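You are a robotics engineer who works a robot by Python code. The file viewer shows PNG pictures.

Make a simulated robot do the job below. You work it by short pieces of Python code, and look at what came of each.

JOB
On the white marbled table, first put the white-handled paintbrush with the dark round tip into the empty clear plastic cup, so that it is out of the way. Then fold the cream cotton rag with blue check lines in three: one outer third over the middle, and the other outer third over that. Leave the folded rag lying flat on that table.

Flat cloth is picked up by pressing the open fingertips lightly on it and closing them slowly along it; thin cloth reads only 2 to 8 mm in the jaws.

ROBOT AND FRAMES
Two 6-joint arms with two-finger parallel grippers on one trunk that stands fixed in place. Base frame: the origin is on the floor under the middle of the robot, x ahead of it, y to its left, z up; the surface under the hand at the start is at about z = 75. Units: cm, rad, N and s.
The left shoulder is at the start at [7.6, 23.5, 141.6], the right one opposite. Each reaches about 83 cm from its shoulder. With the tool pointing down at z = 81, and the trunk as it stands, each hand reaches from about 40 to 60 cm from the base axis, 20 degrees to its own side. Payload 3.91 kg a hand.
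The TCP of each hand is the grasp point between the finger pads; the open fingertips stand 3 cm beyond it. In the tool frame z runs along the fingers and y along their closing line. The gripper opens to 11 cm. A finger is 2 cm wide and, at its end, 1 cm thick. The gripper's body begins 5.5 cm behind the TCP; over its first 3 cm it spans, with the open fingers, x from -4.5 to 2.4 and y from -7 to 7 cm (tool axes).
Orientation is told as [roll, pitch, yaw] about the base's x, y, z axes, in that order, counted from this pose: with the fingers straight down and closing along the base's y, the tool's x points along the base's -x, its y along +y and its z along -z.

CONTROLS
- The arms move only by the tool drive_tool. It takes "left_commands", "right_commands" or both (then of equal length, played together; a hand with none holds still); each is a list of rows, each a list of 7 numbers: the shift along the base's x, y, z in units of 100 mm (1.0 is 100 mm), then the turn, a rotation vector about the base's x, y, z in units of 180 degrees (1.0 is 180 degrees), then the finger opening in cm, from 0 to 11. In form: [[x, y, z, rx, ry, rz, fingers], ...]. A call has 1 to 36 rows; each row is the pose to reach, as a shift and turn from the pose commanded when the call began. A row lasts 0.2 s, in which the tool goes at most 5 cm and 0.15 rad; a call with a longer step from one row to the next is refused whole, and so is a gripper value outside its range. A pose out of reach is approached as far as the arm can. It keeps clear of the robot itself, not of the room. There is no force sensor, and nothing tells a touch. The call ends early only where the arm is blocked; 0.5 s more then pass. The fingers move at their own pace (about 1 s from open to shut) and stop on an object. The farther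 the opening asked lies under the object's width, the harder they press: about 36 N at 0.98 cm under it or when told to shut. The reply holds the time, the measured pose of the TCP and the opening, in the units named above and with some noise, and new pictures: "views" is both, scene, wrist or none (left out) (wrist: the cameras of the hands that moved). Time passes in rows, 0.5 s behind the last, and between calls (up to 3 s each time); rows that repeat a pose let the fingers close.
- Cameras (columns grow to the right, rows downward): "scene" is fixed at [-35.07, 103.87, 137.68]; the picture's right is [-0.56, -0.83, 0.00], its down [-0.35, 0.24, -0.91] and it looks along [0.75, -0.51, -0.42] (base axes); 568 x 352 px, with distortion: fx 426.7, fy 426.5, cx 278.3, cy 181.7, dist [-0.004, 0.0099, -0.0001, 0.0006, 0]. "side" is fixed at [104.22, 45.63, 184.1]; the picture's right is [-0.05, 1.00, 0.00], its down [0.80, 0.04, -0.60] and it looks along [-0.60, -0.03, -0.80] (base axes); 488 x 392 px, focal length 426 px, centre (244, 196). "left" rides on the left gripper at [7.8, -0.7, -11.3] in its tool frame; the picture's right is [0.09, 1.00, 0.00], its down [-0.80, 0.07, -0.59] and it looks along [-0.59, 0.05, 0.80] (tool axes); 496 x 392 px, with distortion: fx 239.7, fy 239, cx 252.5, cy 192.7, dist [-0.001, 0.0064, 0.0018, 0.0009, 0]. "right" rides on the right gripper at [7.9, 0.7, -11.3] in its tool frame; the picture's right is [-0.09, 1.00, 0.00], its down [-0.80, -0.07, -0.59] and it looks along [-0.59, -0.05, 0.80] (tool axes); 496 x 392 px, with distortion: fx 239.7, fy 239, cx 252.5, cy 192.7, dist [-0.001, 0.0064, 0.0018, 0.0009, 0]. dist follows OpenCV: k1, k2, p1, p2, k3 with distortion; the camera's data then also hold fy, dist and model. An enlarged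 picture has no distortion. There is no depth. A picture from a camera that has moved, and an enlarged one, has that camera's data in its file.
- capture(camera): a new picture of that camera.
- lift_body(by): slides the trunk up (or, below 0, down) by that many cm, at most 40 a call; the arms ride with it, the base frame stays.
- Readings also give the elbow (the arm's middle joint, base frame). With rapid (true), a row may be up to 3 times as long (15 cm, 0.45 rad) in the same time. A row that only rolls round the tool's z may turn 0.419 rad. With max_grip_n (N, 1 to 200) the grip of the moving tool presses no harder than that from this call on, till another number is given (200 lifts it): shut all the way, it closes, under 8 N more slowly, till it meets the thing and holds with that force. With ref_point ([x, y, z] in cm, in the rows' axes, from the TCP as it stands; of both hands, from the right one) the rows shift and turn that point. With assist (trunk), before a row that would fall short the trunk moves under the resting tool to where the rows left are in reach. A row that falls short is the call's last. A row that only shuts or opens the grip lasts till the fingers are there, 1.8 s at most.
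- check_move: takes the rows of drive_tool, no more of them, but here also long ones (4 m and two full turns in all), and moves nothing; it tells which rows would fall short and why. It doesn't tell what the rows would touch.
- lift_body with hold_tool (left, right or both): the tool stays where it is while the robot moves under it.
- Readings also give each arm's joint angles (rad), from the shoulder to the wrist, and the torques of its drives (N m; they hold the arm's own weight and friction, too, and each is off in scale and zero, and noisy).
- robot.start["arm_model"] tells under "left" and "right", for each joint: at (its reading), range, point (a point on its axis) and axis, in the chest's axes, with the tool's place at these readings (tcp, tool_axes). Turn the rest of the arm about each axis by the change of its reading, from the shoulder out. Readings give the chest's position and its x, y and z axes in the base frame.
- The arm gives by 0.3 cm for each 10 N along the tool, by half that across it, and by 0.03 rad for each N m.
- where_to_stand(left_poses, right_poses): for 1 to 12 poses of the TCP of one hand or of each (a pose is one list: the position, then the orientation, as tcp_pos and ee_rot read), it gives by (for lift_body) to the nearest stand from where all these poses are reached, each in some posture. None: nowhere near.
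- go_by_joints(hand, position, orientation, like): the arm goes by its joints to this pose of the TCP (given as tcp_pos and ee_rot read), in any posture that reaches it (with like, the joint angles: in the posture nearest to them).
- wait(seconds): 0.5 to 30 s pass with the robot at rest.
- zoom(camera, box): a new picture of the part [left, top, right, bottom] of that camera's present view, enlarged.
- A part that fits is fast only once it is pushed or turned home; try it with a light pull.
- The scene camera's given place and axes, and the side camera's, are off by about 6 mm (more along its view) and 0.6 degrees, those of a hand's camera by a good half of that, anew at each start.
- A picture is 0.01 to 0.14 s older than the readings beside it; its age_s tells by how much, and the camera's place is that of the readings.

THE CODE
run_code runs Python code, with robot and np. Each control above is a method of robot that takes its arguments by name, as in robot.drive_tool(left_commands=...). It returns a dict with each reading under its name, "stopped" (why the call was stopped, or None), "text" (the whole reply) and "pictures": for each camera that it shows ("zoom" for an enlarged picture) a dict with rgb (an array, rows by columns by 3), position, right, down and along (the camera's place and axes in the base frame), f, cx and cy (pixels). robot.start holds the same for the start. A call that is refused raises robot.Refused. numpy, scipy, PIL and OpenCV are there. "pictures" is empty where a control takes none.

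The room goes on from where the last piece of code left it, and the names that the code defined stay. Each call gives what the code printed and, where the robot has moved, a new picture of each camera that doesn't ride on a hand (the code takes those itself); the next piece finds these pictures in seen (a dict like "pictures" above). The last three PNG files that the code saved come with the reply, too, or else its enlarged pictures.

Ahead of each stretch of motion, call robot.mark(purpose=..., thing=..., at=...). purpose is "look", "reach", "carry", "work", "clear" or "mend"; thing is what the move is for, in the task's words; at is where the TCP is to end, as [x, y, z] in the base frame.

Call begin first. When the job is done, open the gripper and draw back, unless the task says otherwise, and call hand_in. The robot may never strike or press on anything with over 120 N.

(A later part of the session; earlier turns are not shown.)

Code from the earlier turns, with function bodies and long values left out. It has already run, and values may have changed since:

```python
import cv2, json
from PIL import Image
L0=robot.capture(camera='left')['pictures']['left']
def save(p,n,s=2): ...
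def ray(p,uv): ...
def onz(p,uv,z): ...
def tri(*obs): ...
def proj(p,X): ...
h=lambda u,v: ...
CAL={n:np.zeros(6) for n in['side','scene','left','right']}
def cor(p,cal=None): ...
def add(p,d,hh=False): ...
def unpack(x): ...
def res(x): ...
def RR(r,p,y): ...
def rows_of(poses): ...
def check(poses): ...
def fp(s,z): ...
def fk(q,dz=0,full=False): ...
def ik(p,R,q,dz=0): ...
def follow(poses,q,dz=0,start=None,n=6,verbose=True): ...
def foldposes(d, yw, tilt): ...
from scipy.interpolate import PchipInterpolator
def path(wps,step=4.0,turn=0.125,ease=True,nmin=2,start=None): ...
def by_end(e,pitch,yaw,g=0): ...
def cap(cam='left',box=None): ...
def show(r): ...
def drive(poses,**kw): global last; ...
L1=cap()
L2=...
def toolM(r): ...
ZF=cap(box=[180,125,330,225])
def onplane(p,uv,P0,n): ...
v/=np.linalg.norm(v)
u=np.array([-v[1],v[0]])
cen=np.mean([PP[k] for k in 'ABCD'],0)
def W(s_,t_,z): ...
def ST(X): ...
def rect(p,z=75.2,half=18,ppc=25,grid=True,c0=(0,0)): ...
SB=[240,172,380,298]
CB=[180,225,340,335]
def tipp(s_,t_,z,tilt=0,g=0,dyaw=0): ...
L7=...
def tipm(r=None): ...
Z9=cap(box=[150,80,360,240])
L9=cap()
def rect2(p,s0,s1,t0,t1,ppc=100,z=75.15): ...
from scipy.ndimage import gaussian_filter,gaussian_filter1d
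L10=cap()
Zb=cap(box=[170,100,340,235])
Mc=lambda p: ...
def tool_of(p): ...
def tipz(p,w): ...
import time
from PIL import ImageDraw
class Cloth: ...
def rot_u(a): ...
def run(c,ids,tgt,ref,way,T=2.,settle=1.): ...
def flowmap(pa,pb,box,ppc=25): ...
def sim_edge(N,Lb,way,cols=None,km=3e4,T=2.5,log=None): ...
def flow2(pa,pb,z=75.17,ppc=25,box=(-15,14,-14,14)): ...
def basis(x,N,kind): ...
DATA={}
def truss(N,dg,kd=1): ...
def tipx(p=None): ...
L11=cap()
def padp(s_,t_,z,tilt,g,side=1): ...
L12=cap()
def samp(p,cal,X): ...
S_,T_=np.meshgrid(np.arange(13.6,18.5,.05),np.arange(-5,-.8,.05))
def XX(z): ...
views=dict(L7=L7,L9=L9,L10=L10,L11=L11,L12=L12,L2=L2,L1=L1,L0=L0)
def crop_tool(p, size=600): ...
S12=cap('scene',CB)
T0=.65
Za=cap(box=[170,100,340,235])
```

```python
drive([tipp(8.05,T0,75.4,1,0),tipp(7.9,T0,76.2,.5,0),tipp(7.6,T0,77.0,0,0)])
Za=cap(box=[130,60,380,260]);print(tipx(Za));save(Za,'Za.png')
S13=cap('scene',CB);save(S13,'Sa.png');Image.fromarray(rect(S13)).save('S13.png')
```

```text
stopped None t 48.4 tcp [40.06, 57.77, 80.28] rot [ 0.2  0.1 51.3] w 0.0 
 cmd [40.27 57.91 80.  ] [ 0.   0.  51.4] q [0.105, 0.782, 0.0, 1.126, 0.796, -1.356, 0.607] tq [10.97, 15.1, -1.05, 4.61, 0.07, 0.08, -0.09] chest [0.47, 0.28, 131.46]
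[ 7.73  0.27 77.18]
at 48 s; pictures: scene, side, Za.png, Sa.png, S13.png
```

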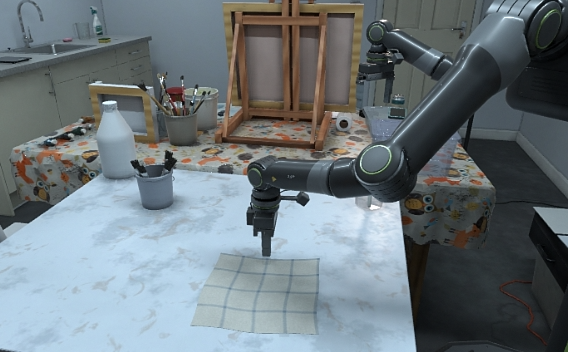

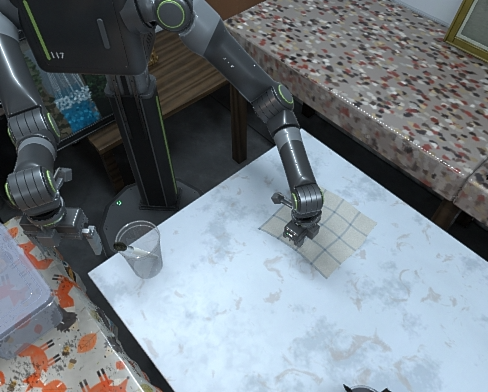

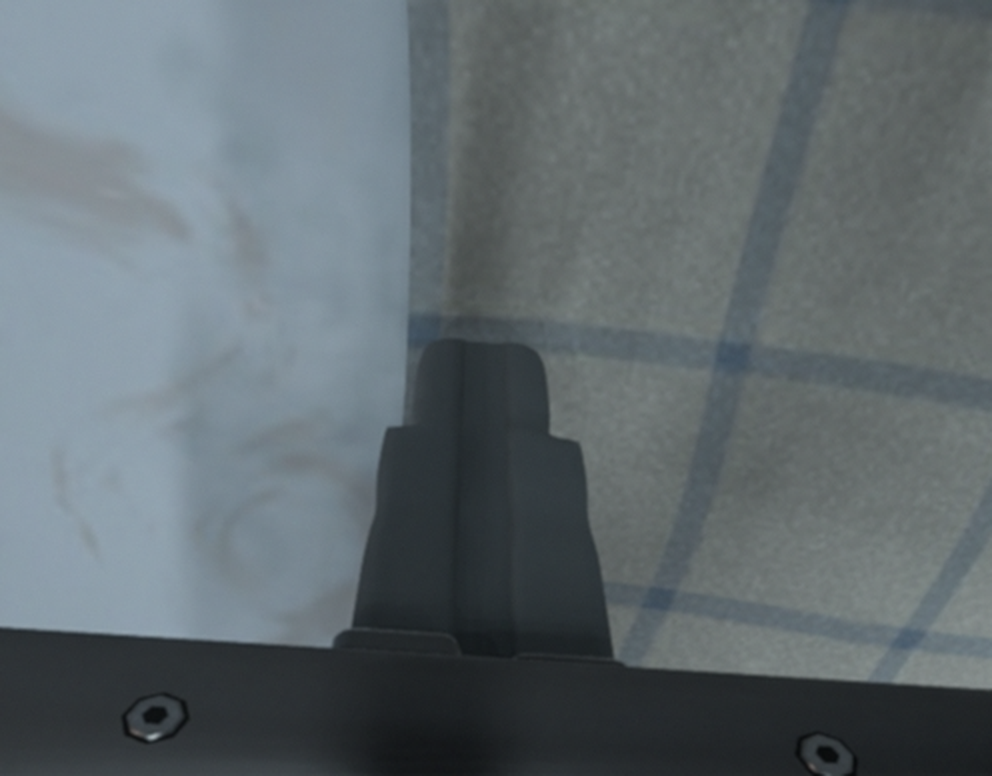

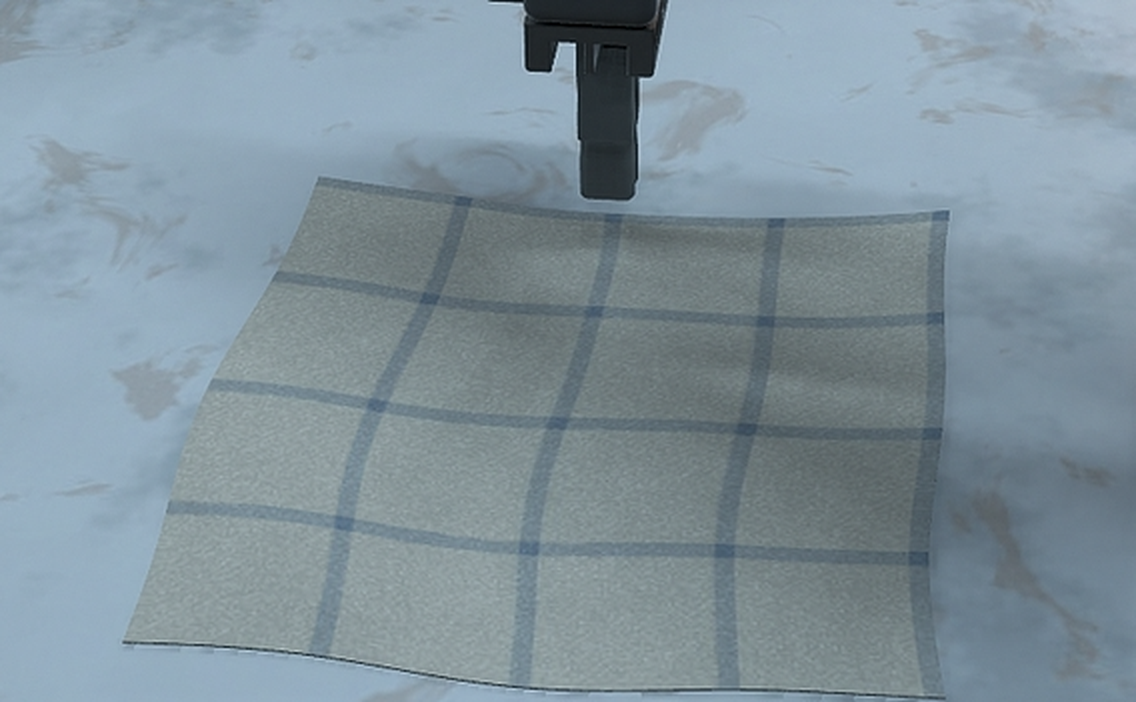

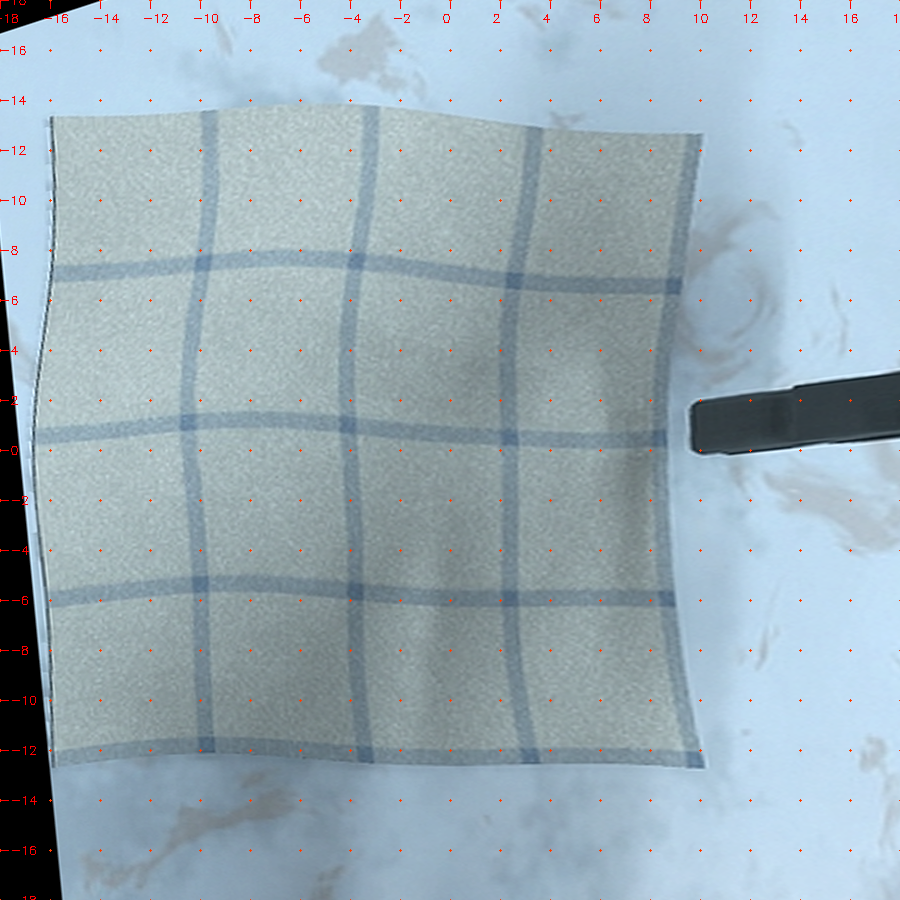

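```python
import shutil,importlib.util,os
print([ (c,shutil.which(c)) for c in('gcc','cc','clang')],[(m,bool(importlib.util.find_spec(m))) for m in('numba','matplotlib')],os.cpu_count())
# fit of an isotropic membrane with either diagonal to the first push
def fem(N,dg,nu=0.):
    I=lambda i,j:i*N+j;a=np.linspace(-13,13,N);X=np.stack(np.meshgrid(a,a,indexing='ij'),-1).reshape(-1,2);K=np.zeros((2*N*N,)*2)
    Dm=np.array([[1,nu,0],[nu,1,0],[0,0,(1-nu)/2]])
    for i in range(N-1):
        for j in range(N-1):
            A=dg=='A' or (dg=='alt0' and (i+j)%2==0) or (dg=='alt1' and (i+j)%2==1)
            for t in([(I(i,j),I(i+1,j),I(i+1,j+1)),(I(i,j),I(i+1,j+1),I(i,j+1))] if A else [(I(i,j),I(i+1,j),I(i,j+1)),(I(i+1,j),I(i+1,j+1),I(i,j+1))]):
                G_=np.linalg.inv(np.c_[np.ones(3),X[list(t)]])[1:];B=np.zeros((3,6));B[0,::2]=G_[0];B[1,1::2]=G_[1];B[2,::2]=G_[1];B[2,1::2]=G_[0]
                d=np.ravel([[2*k,2*k+1] for k in t]);K[np.ix_(d,d)]+=B.T@Dm@B
    return K,X
m,d=DATA['a1']
for N in(8,9,10,11):
  for kind in('bs','cr'):
    B=np.einsum('ni,nj->nij',basis(m[:,0],N,kind),basis(m[:,1],N,kind)).reshape(len(m),-1);out=[]
    for dg in('A','B','alt0','alt1'):
        K,X=fem(N,dg);GS,GT=X.T;Ki=np.linalg.pinv(K);near=np.where((GS>13-26/(N-1)-.1)&(np.abs(GT)<26/(N-1)+.1))[0]
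        U=[Ki[:,2*n+c] for n in near for c in(0,1)]+[np.ravel(np.c_[1+0*GS,0*GS]),np.ravel(np.c_[0*GS,1+0*GS]),np.ravel(np.c_[-GT,GS])]
        A=np.stack([(B@x.reshape(-1,2)).ravel() for x in U],1);c=np.linalg.lstsq(A,d.ravel(),rcond=None)[0];out.append('%s %.4f'%(dg,np.sqrt(np.mean((A@c-d.ravel())**2))))
    print(N,kind,out)
```

```text
[('gcc', None), ('cc', None), ('clang', None)] [('numba', False), ('matplotlib', False)] 2
8 bs ['A 0.0611', 'B 0.0603', 'alt0 0.0611', 'alt1 0.0602']
8 cr ['A 0.0763', 'B 0.0770', 'alt0 0.0769', 'alt1 0.0773']
9 bs ['A 0.0575', 'B 0.0568', 'alt0 0.0570', 'alt1 0.0576']
9 cr ['A 0.0695', 'B 0.0699', 'alt0 0.0684', 'alt1 0.0717']
10 bs ['A 0.0643', 'B 0.0642', 'alt0 0.0649', 'alt1 0.0652']
10 cr ['A 0.0801', 'B 0.0811', 'alt0 0.0822', 'alt1 0.0813']
11 bs ['A 0.0609', 'B 0.0610', 'alt0 0.0619', 'alt1 0.0610']
11 cr ['A 0.0713', 'B 0.0722', 'alt0 0.0742', 'alt1 0.0712']
at 48 s; pictures: none, as the robot has not moved
```

```python
def fem2(N,dg,G,nu=0):
    I=lambda i,j:i*N+j;a=np.linspace(-13,13,N);X=np.stack(np.meshgrid(a,a,indexing='ij'),-1).reshape(-1,2);K=np.zeros((2*N*N,)*2)
    Dm=np.array([[1,nu,0],[nu,1,0],[0,0,G]])
    for i in range(N-1):
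        for j in range(N-1):
            for t in([(I(i,j),I(i+1,j),I(i+1,j+1)),(I(i,j),I(i+1,j+1),I(i,j+1))] if dg=='A' else [(I(i,j),I(i+1,j),I(i,j+1)),(I(i+1,j),I(i+1,j+1),I(i,j+1))]):
                G_=np.linalg.inv(np.c_[np.ones(3),X[list(t)]])[1:];B=np.zeros((3,6));B[0,::2]=G_[0];B[1,1::2]=G_[1];B[2,::2]=G_[1];B[2,1::2]=G_[0]
                d=np.ravel([[2*k,2*k+1] for k in t]);K[np.ix_(d,d)]+=B.T@Dm@B
    return K,X
m,d=DATA['a1']
for N in(8,9,10):
    B=np.einsum('ni,nj->nij',basis(m[:,0],N,'bs'),basis(m[:,1],N,'bs')).reshape(len(m),-1)
    for dg in 'AB':
      out=[]
      for G_ in(.1,.25,.5,1,2,4):
        K,X=fem2(N,dg,G_);GS,GT=X.T;Ki=np.linalg.pinv(K);near=np.where((GS>13-2*26/(N-1)-.1)&(np.abs(GT)<2*26/(N-1)+.1))[0]
        Fs=np.ravel(np.c_[1+0*GS,0*GS])
        U=[Ki[:,2*n+c] for n in near for c in(0,1)]+[Fs,np.ravel(np.c_[0*GS,1+0*GS]),np.ravel(np.c_[-GT,GS])]
        A=np.stack([(B@x.reshape(-1,2)).ravel() for x in U],1);c=np.linalg.lstsq(A,d.ravel(),rcond=None)[0];out.append('%.4f'%(np.sqrt(np.mean((A@c-d.ravel())**2))))
      print(N,dg,out)
```

```text
8 A ['0.0790', '0.0487', '0.0325', '0.0238', '0.0199', '0.0187']
8 B ['0.0790', '0.0488', '0.0326', '0.0238', '0.0195', '0.0181']
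9 A ['0.0699', '0.0406', '0.0281', '0.0218', '0.0191', '0.0181']
9 B ['0.0699', '0.0407', '0.0282', '0.0219', '0.0192', '0.0182']
10 A ['0.0956', '0.0581', '0.0400', '0.0305', '0.0266', '0.0255']
10 B ['0.0957', '0.0584', '0.0404', '0.0306', '0.0261', '0.0246']
at 48 s; pictures: none, as the robot has not moved
```

```python
import scipy.sparse as sp
class BC:
    def __init__(s,var,N=9,L=26.):
        s.N=N;s.h=L/(N-1);s.B=len(var);I=s.I=lambda i,j:i*N+j;a=np.linspace(-L/2,L/2,N)
        s.x0=np.stack([*np.meshgrid(a,a,indexing='ij'),np.zeros((N,N))],-1).reshape(-1,3)
        E=[];ty=[]
        for i in range(N):
            for j in range(N):
                if i<N-1:E.append((I(i,j),I(i+1,j)));ty.append(0)
                if j<N-1:E.append((I(i,j),I(i,j+1)));ty.append(0)
                if i<N-1 and j<N-1:E+=[(I(i,j),I(i+1,j+1)),(I(i+1,j),I(i,j+1))];ty+=[1,2]
        s.E=np.array(E);ty=np.array(ty);s.ty=ty;n=len(E)
        s.D=sp.csr_matrix((np.r_[np.ones(n),-np.ones(n)].astype('f'),(np.r_[s.E[:,0],s.E[:,1]],np.r_[range(n),range(n)])),shape=(N*N,n));s.DT=s.D.T.tocsr()
        s.l0=np.linalg.norm(s.x0[s.E[:,0]]-s.x0[s.E[:,1]],axis=1).astype('f')[:,None]
        w=np.array([[1,{'A':1,'B':0,'X':.5}[v_['dg']],{'A':0,'B':1,'X':.5}[v_['dg']]] for v_ in var]).T[ty]
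        s.kc=(w*np.array([v_['kc'] for v_ in var])).astype('f');s.kt=(w*6e4).astype('f');s.cd=(w*40).astype('f')
        D2=np.diff(np.eye(N),2,axis=0);K=D2.T@D2;s.KB=sp.csr_matrix((np.kron(K,np.eye(N))+np.kron(np.eye(N),K)).astype('f'))
        s.kb=np.array([981*v_['Lb']**3/s.h**4 for v_ in var],'f');s.mu=np.array([v_['mu'] for v_ in var],'f')
        s.x=np.repeat(s.x0[:,:,None],s.B,2).astype('f');s.v=0*s.x;s.damp=2.
    def mm(s,M,x):return (M@x.reshape(len(x),-1)).reshape(-1,3,s.B)
    def step(s,pin=None,dt=.002):
        x,v_=s.x,s.v;d=-s.mm(s.DT,x);l=np.sqrt((d*d).sum(1))+1e-6;n=d/l[:,None];e=l-s.l0
        f=np.where(e>0,s.kt,s.kc)*e-s.cd*(s.mm(s.DT,v_)*n).sum(1)
        a=s.mm(s.D,n*f[:,None])-s.kb*s.mm(s.KB,x)-s.damp*v_;a[:,2]-=981;v_+=dt*a
        j=np.maximum(0,-(x[:,2]+dt*v_[:,2]))/dt;v_[:,2]+=j;vt=np.hypot(v_[:,0],v_[:,1])+1e-6
        v_[:,:2]*=np.maximum(0,1-s.mu*j/vt)[:,None]
        if pin is not None: v_[pin[0]]=(pin[1]-x[pin[0]])/dt
        x+=dt*v_
    def draw(s,b,pp=5):
        X=s.x[:,:,b];N=s.N;I=s.I;im=Image.new('RGB',(34*pp,42*pp),'white');d=ImageDraw.Draw(im)
        Q=[[I(i,j),I(i+1,j),I(i+1,j+1),I(i,j+1)] for i in range(N-1) for j in range(N-1)]
        for t in sorted(Q,key=lambda t:X[t,2].mean()+5e-2*np.abs(X[t,0]-s.x0[t,0]).mean()):
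            P=X[t];up=np.cross(P[2]-P[0],P[3]-P[1])[2]>0
            d.polygon([((p[0]+18)*pp,(16-p[1])*pp) for p in P],fill=(200,200,170) if up else (130,160,220),outline=(90,90,90))
        for a,b_ in s.E[s.ty==0]: d.line([((X[k,0]+18)*pp,(41-X[k,2])*pp) for k in(a,b_)],fill=(0,0,0))
        d.line([((X[I(N-1,j),0]+18)*pp,(16-X[I(N-1,j),1])*pp) for j in range(N)],fill=(255,0,0),width=2)
        return np.array(im)
VAR=[dict(dg=dg,kc=kc,Lb=Lb,mu=mu) for dg in 'AX' for kc,Lb,mu in[(8e3,.8,.5),(2e4,.8,.9),(1.2e4,1.6,.6)]]
def grip(kind,c,j=4):
    I=c.I;hh=c.h;t0=-13+j*hh
    if kind=='pt': return [I(8,j)],np.array([[13,t0,2.5]]),np.array([13,t0,2.5])
    if kind=='M1': return [I(8,j-1),I(8,j),I(8,j+1)],np.array([[12.8,t0-.4,0],[13,t0,2.8],[12.8,t0+.4,0]]),np.array([13,t0,0])
    if kind=='M1r': return [I(8,j-1),I(8,j),I(8,j+1),I(7,j)],np.array([[12.8,t0-.4,0],[13,t0,2.8],[12.8,t0+.4,0],[10,t0,1.8]]),np.array([13,t0,0])
    if kind=='M2': return [I(8,j),I(7,j),I(6,j)],np.array([[10,t0,0],[9.75,t0,2.9],[9.5,t0,0]]),np.array([9.75,t0,0])
def batch(kind,ways,var=VAR,j=4,snap=None):
    """ways: list of arrays of rows [time,s,t,z,angle] with the same end time"""
    c=BC([v_ for w in ways for v_ in var]);ids,tgt,ref=grip(kind,c,j);x0=c.x0[ids];nv=len(var)
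    for k in range(300):
        f=(k+1)/300;p=x0+(tgt-x0)*f;p[:,2]=tgt[:,2]*np.sqrt(1-(1-f)**2);c.step((ids,p[:,:,None]))
    T=max(w[-1][0] for w in ways);tt=np.arange(1,int(T/.002)+1)*.002
    Y=np.stack([PchipInterpolator([0]+[r[0] for r in w],[list(ref)+[0]]+[r[1:] for r in w])(np.minimum(tt,w[-1][0])) for w in ways],-1).repeat(nv,-1)
    rel=tgt-ref;sn=[]
    for k,y in enumerate(Y):
        a=np.radians(y[3]);P=np.stack([rel[:,0,None]*np.cos(a)-rel[:,2,None]*np.sin(a),rel[:,1,None]+0*a,rel[:,0,None]*np.sin(a)+rel[:,2,None]*np.cos(a)],1)+y[None,:3];c.step((ids,P))
    for k in range(150):c.step((ids,P))
    c.held=c.x.copy()
    for k in range(400):c.step()
    return c
def sheet(c,nv=len(VAR)): return np.vstack([np.hstack([c.draw(b) for b in range(r,r+nv)]) for r in range(0,c.B,nv)])
t0=time.time()
ways=[[[.8,10,0,6.5,0],[1.6,4,0,9,0],[2.4,-2,0,6.5,0],[3,-5,0,2,0]],
      [[.8,8,0,4.5,0],[1.6,2,0,5,0],[2.4,-3,0,4,0],[3,-5,0,2,0]],
      [[.15,10,0,6.5,0],[.3,4,0,9,0],[.45,-2,0,6.5,0],[.6,-5,0,2,0]],
      [[.8,7,0,9,0],[1.6,-4,0,12,0],[2.4,-12,0,6,0],[3.2,-7,0,7,0],[4,-5,0,2,0]]]
a=sheet(batch('pt',ways))
w1=[[[r[0],r[1]+(2 if i>1 else 0),r[2],r[3],min(100,35*(i+1))] for i,r in enumerate(w)] for w in ways]
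b=sheet(batch('M1r',w1))
Image.fromarray(np.hstack([a,b])).save('sim.png');print(time.time()-t0)
```

```text
4.6019370555877686
at 48 s; pictures: none, as the robot has not moved
```

View /workdir/runs/start0/sim.png

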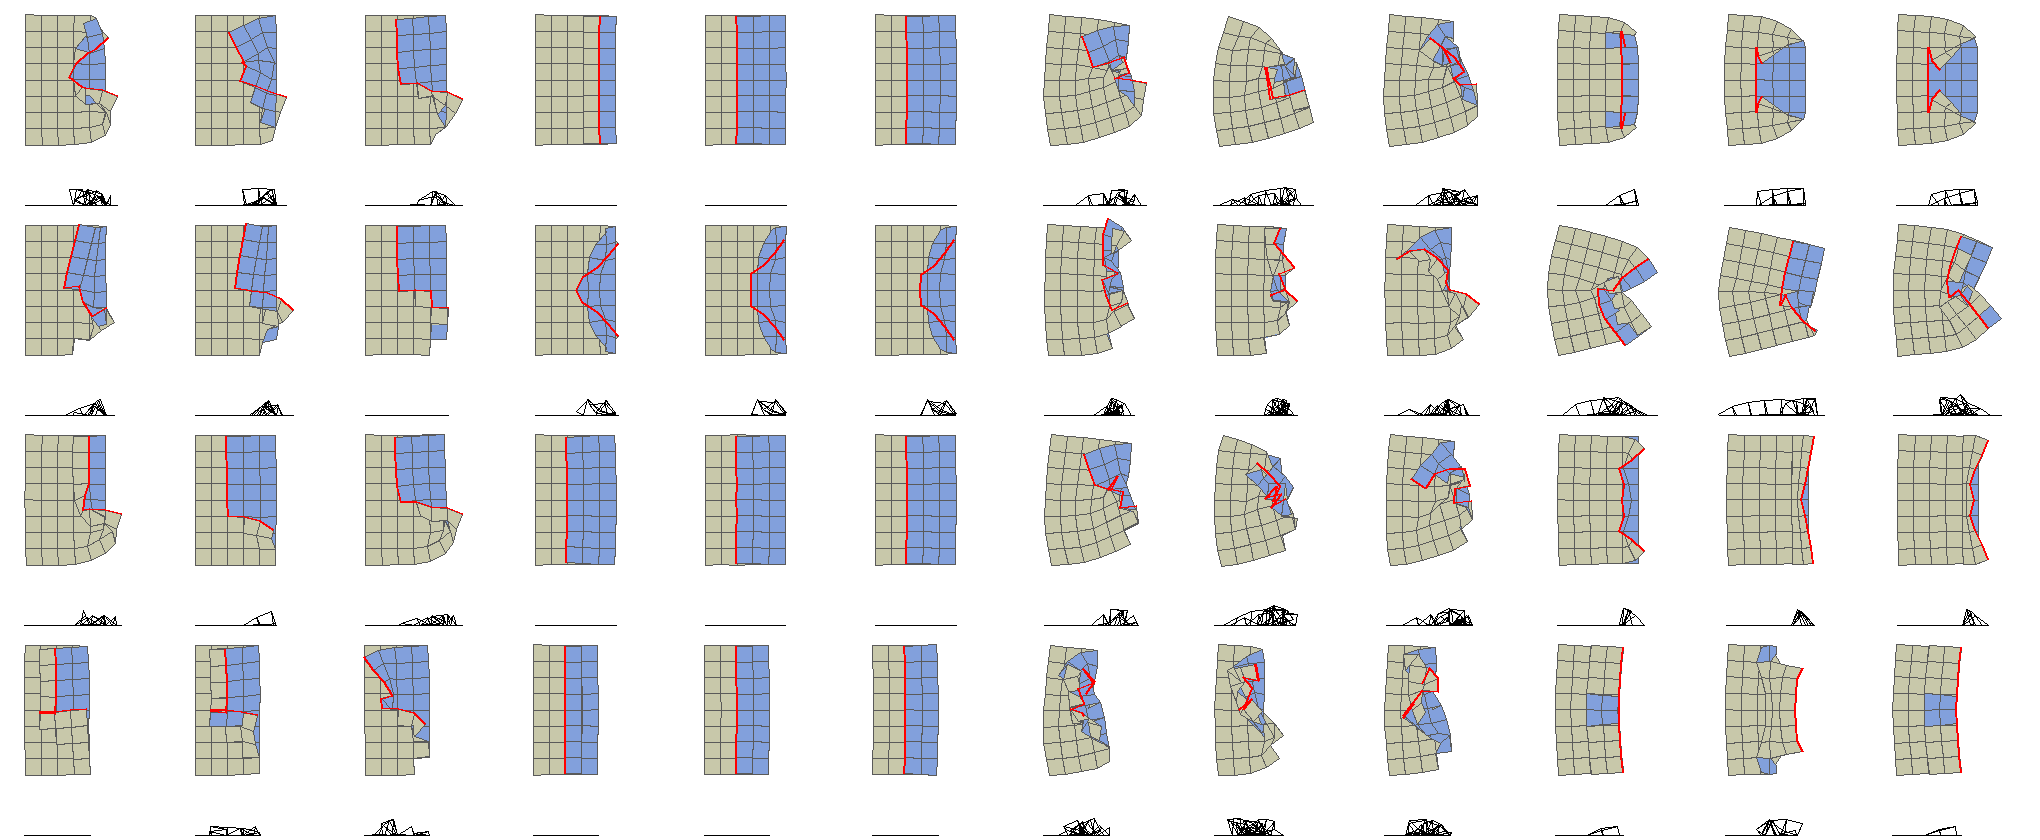

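```python
_g=grip
def grip(kind,c,j=4):
    I=c.I;t0=-13+j*c.h
    if kind=='pt1': return [I(7,j)],np.array([[9.0,t0,2.8]]),np.array([9.0,t0,2.8])
    return _g(kind,c,j)
ways=[[[.8,8,0,4,0],[1.6,4,0,5,15],[2.4,1,0,4,35],[3,0,0,1.5,45]],
      [[.8,6,0,7,0],[1.6,0,0,8,25],[2.4,-4,0,5,45],[3,-5,0,1.5,45]],
      [[.15,8,0,5,0],[.3,3,0,6,15],[.45,-1,0,4,35],[.6,-1.5,0,1.5,45]],
      [[.8,4,0,9,0],[1.6,-6,0,12,45],[2.4,-12,0,6,60],[3.2,-5,0,6,60],[4,0,0,2,60]]]
a=sheet(batch('M2',ways));b=sheet(batch('pt1',[[[r[0],r[1]-1,r[2],r[3]+2,0] for r in w] for w in ways]))
Image.fromarray(np.hstack([a,b])).save('sim.png')
```

```text
at 48 s; pictures: none, as the robot has not moved
```

View /workdir/runs/start0/sim.png

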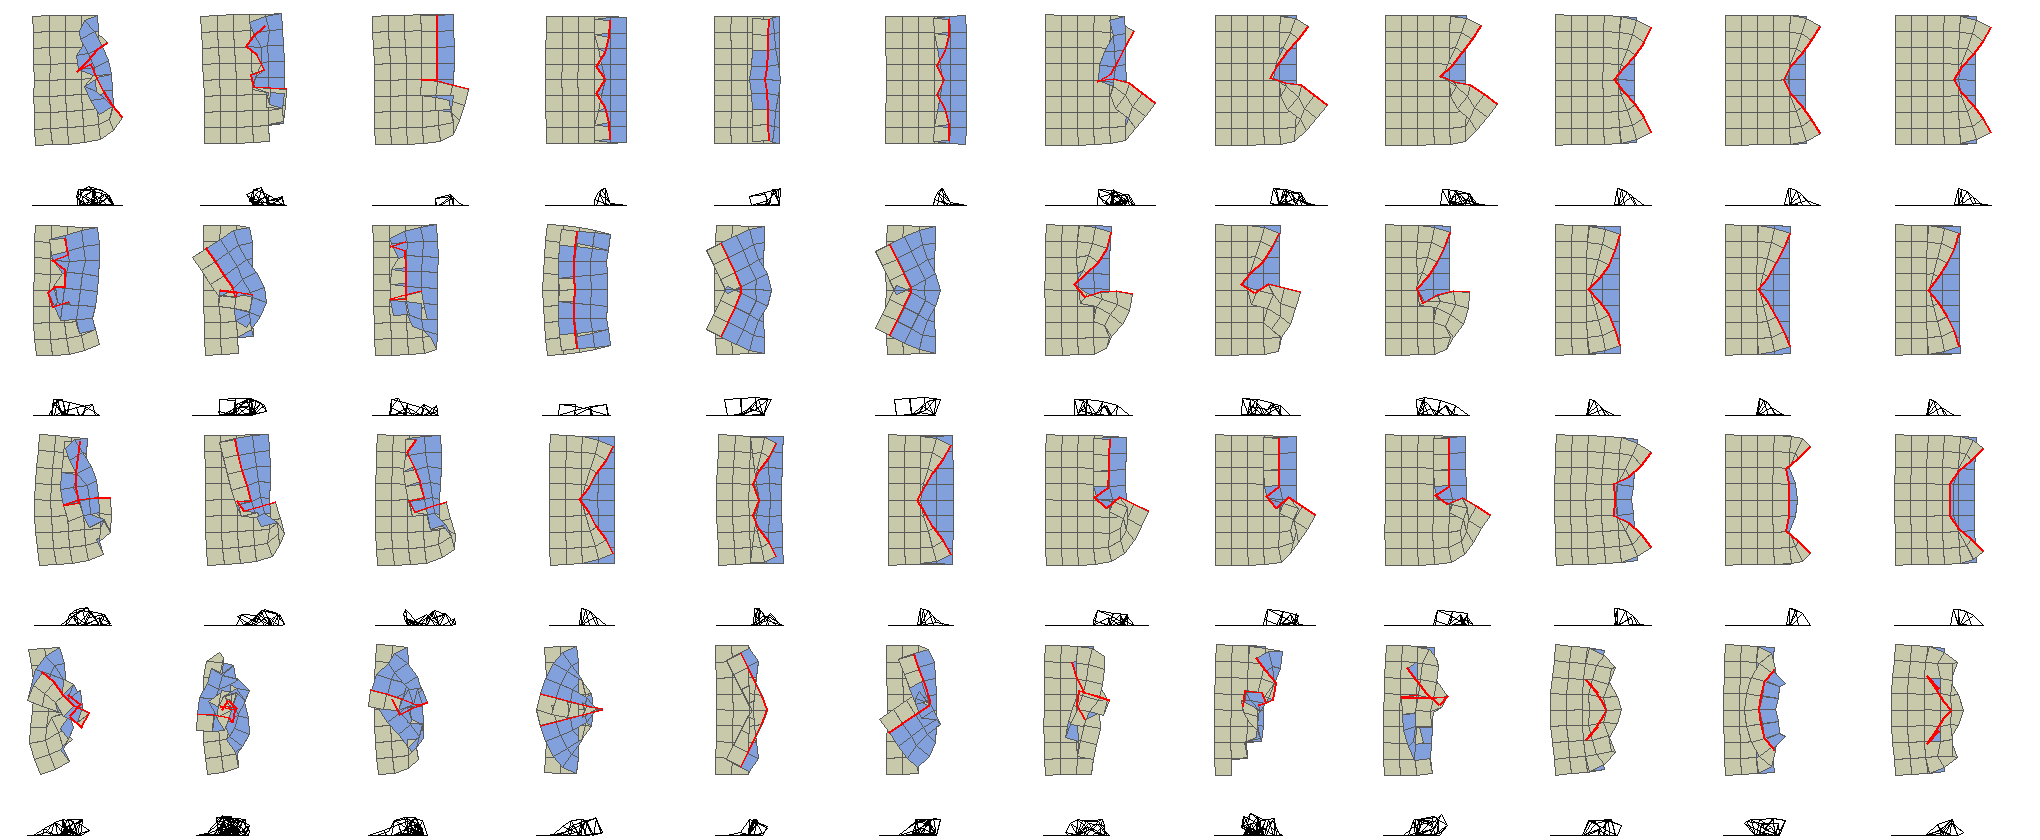

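```python
T0=.65
robot.mark(purpose='mend',thing='cream cotton rag, wide pinch at the first edge',at=list(map(float,tipp(4.65,T0,74.85)[0].round(1))))
drive([tipp(6.2,T0,77.0,0,5),tipp(4.9,T0,76.5,0,8),tipp(4.65,T0,75.9,0,9),tipp(4.65,T0,75.6,0,9),tipp(4.65,T0,75.2,0,9),tipp(4.65,T0,74.83,0,9),tipp(4.65,T0,74.83,0,9)])
Za=cap(box=[130,60,380,260]);print(tipx(Za));save(Za,'Za.png')
drive([tipp(4.65,T0,74.83,0,g) for g in(8,7,6,5)])
Zb=cap(box=[130,60,380,260]);print(tipx(Zb));save(Zb,'Zb.png')
S14=cap('scene',CB);save(S14,'Sa.png')
```

```text
stopped None t 49.9 tcp [37.73, 59.58, 78.04] rot [ 0.3 -0.1 51.2] w 9.0 
 cmd [37.96 59.75 77.83] [ 0.   0.  51.4] q [0.077, 0.787, 0.0, 1.044, 0.826, -1.274, 0.534] tq [9.6, 13.2, -0.8, 3.99, 0.03, 0.05, -0.09] chest [0.43, 0.26, 131.47]
[ 4.71  0.43 75.1 ]
stopped None t 57.1 tcp [37.69, 59.55, 78.06] rot [ 0.2 -0.1 51.2] w 4.99 
 cmd [37.96 59.75 77.83] [ 0.   0.  51.4] q [0.077, 0.787, 0.0, 1.042, 0.827, -1.272, 0.532] tq [10.04, 14.51, -1.07, 4.03, 0.11, 0.22, -0.06] chest [0.48, 0.43, 131.62]
[ 4.71  0.39 75.11]
at 57 s; pictures: scene, side, Za.png, Zb.png, Sa.png
```

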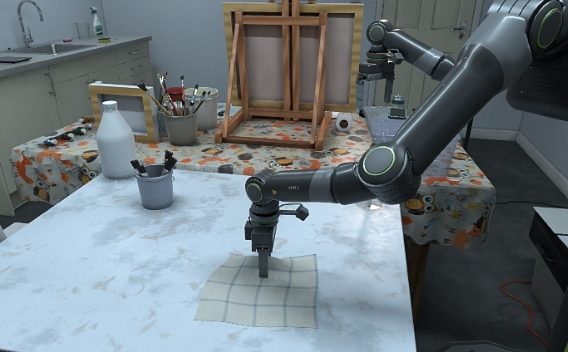

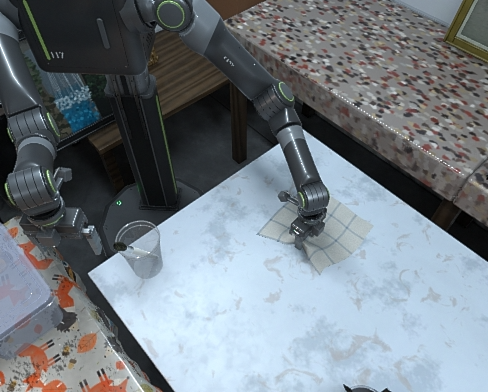

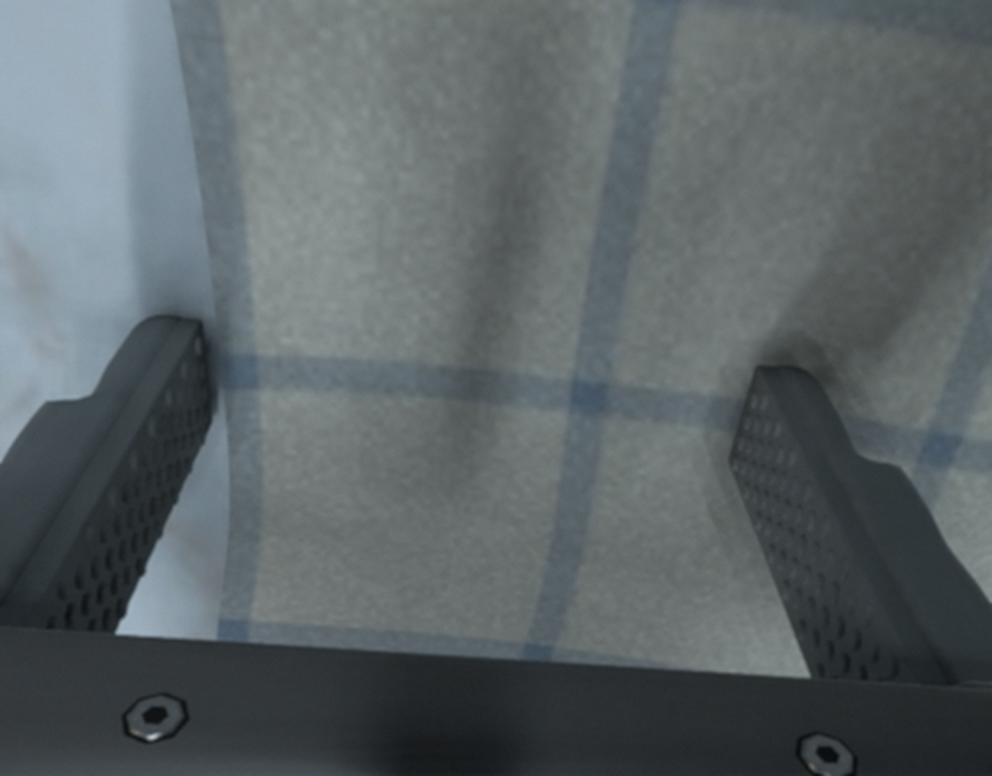

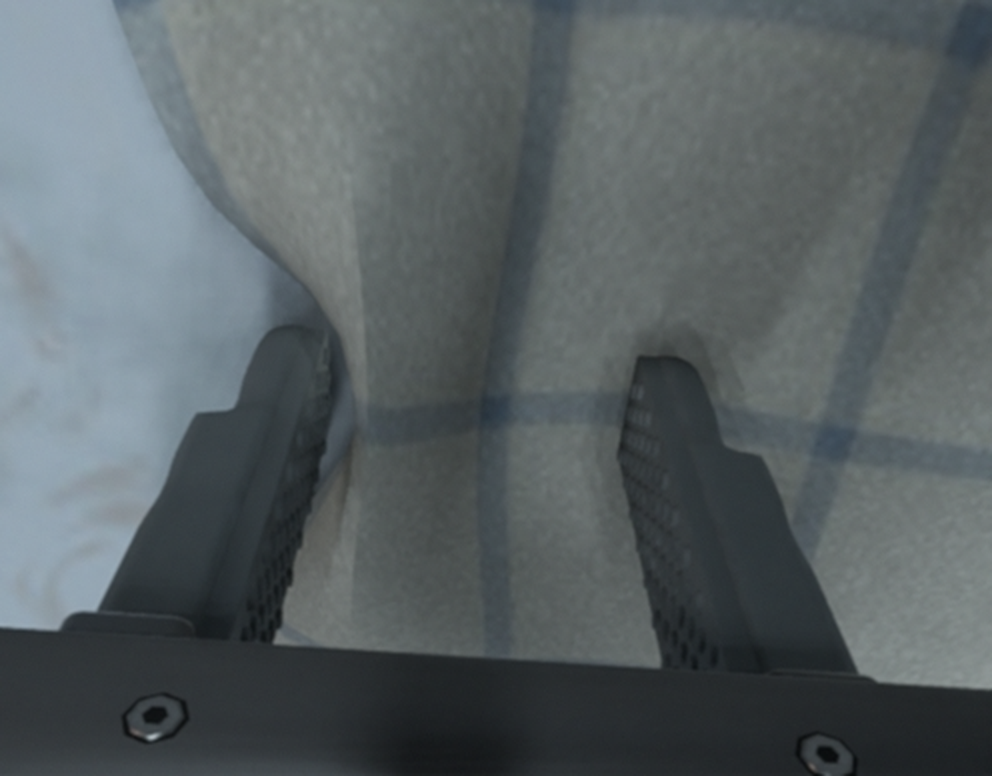

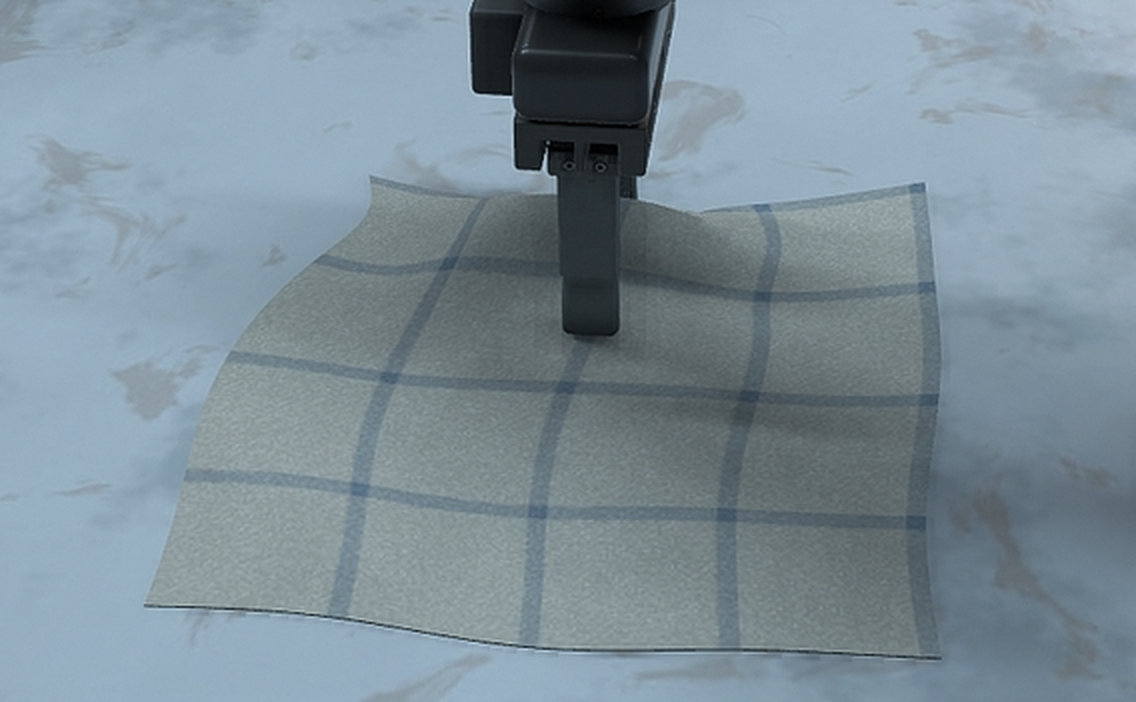

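```python
D14=cap('side',SB);save(D14,'Da.png');L14=cap();save(L14,'La.png');save(cap('side',[250,215,335,285]),'Db.png')
```

```text
at 57 s; pictures: Da.png, La.png, Db.png
```

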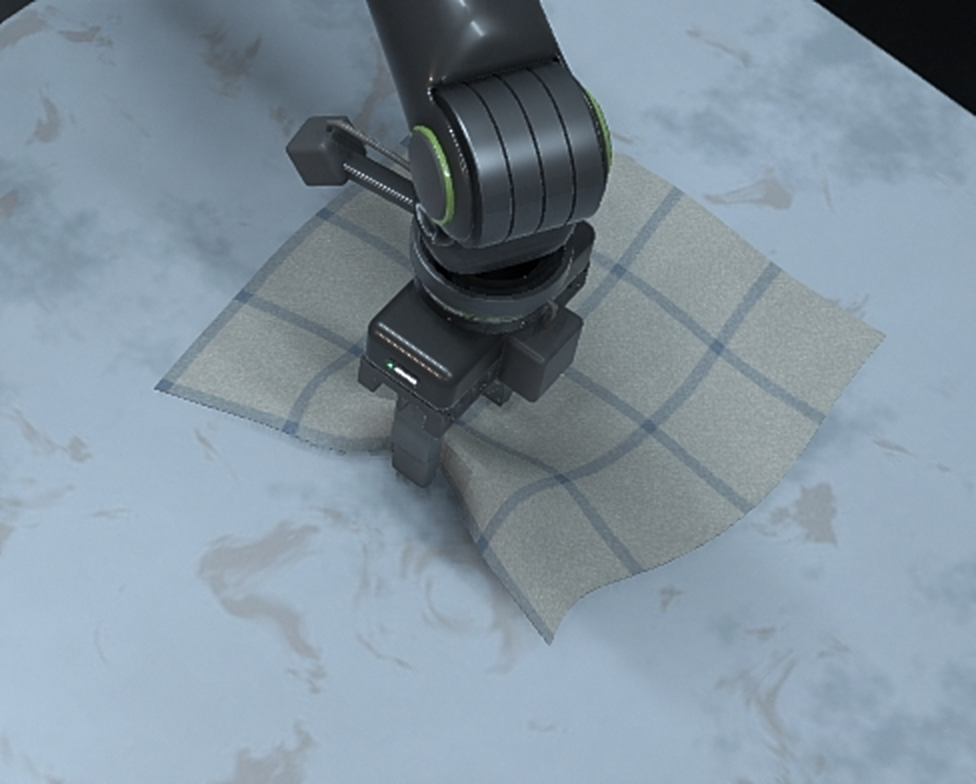

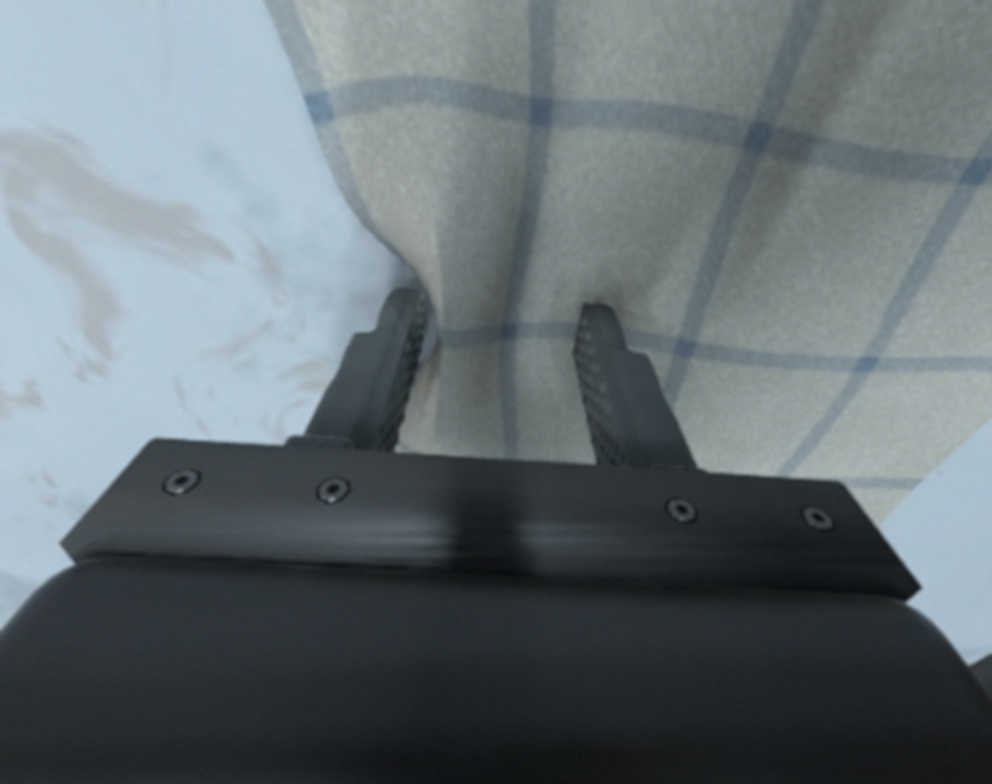

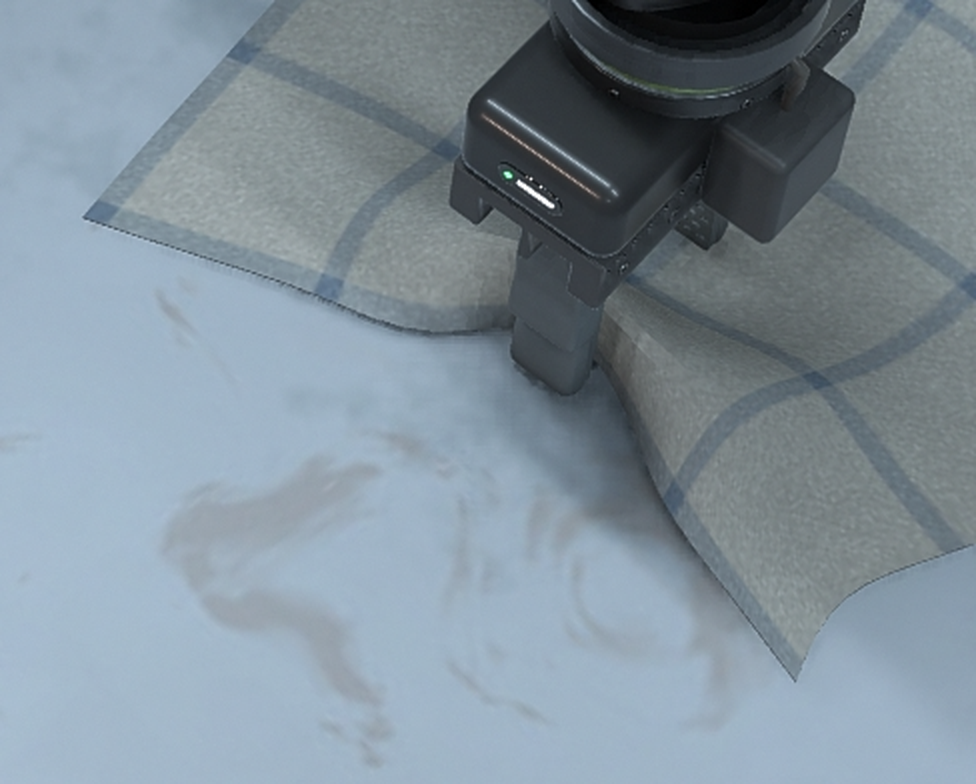

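```python
Db=cap('side',[250,215,335,285]);Sb=cap('scene',[205,228,335,300]);Lb_=cap(box=[110,0,370,230])
def T3(*o):
    X,e=tri(*[(cor(p),h(*uv)) for p,uv in o]);return ST(X).round(2),e
print('edge t-6',T3((Db,(326,297)),(L14,(308,108)),(S14,(762,205))))
print('corner-',T3((Db,(84,218)),(S14,(924,183))),'corner+',T3((Db,(795,681)),(S14,(370,177))))
print('G11',T3((Db,(450,152)),(L14,(540,111)),(S14,(763,297))),'G31',T3((Db,(818,378)),(S14,(448,263))))
print('G21',T3((L14,(512,332)),(S14,(612,272))))
def curve(pa,A,pb,Bc):
    Bc=np.array(Bc,float);tt=np.linspace(0,len(Bc)-1,200);Bd=np.c_[np.interp(tt,range(len(Bc)),Bc[:,0]),np.interp(tt,range(len(Bc)),Bc[:,1])]
    for a in A:
        r=[tri((cor(pa),h(*a)),(cor(pb),h(*b))) for b in Bd];k=np.argmin([x[1][0] for x in r]);print(a,ST(r[k][0]).round(2),r[k][1])
curve(L14,[(308,108),(335,180),(370,232),(410,265)],Db,[(200,258),(326,297),(400,328),(450,333),(510,326)])
save(Sb,'Sb.png');save(Lb_,'Lb.png')
```

```text
edge t-6 (array([ 9.85, -5.27, 75.34]), [0.15, 0.21, 0.15])
corner- (array([ 12.03, -11.72,  75.15]), [0.01, 0.01]) corner+ (array([10.43, 10.6 , 75.07]), [0.0, 0.0])
G11 (array([ 3.99, -5.69, 75.17]), [0.17, 0.18, 0.09]) G31 (array([ 3.5 ,  6.17, 76.19]), [0.01, 0.01])
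G21 (array([ 4.25,  0.24, 75.83]), [0.27, 0.27])
(308, 108) [ 9.96 -5.3  75.68] [0.01, 0.01]
(335, 180) [ 9.49 -3.65 75.69] [0.0, 0.0]
(370, 232) [ 8.69 -2.28 75.58] [0.0, 0.0]
(410, 265) [ 7.59 -1.32 75.46] [0.0, 0.0]
at 57 s; pictures: Sb.png, Lb.png
```

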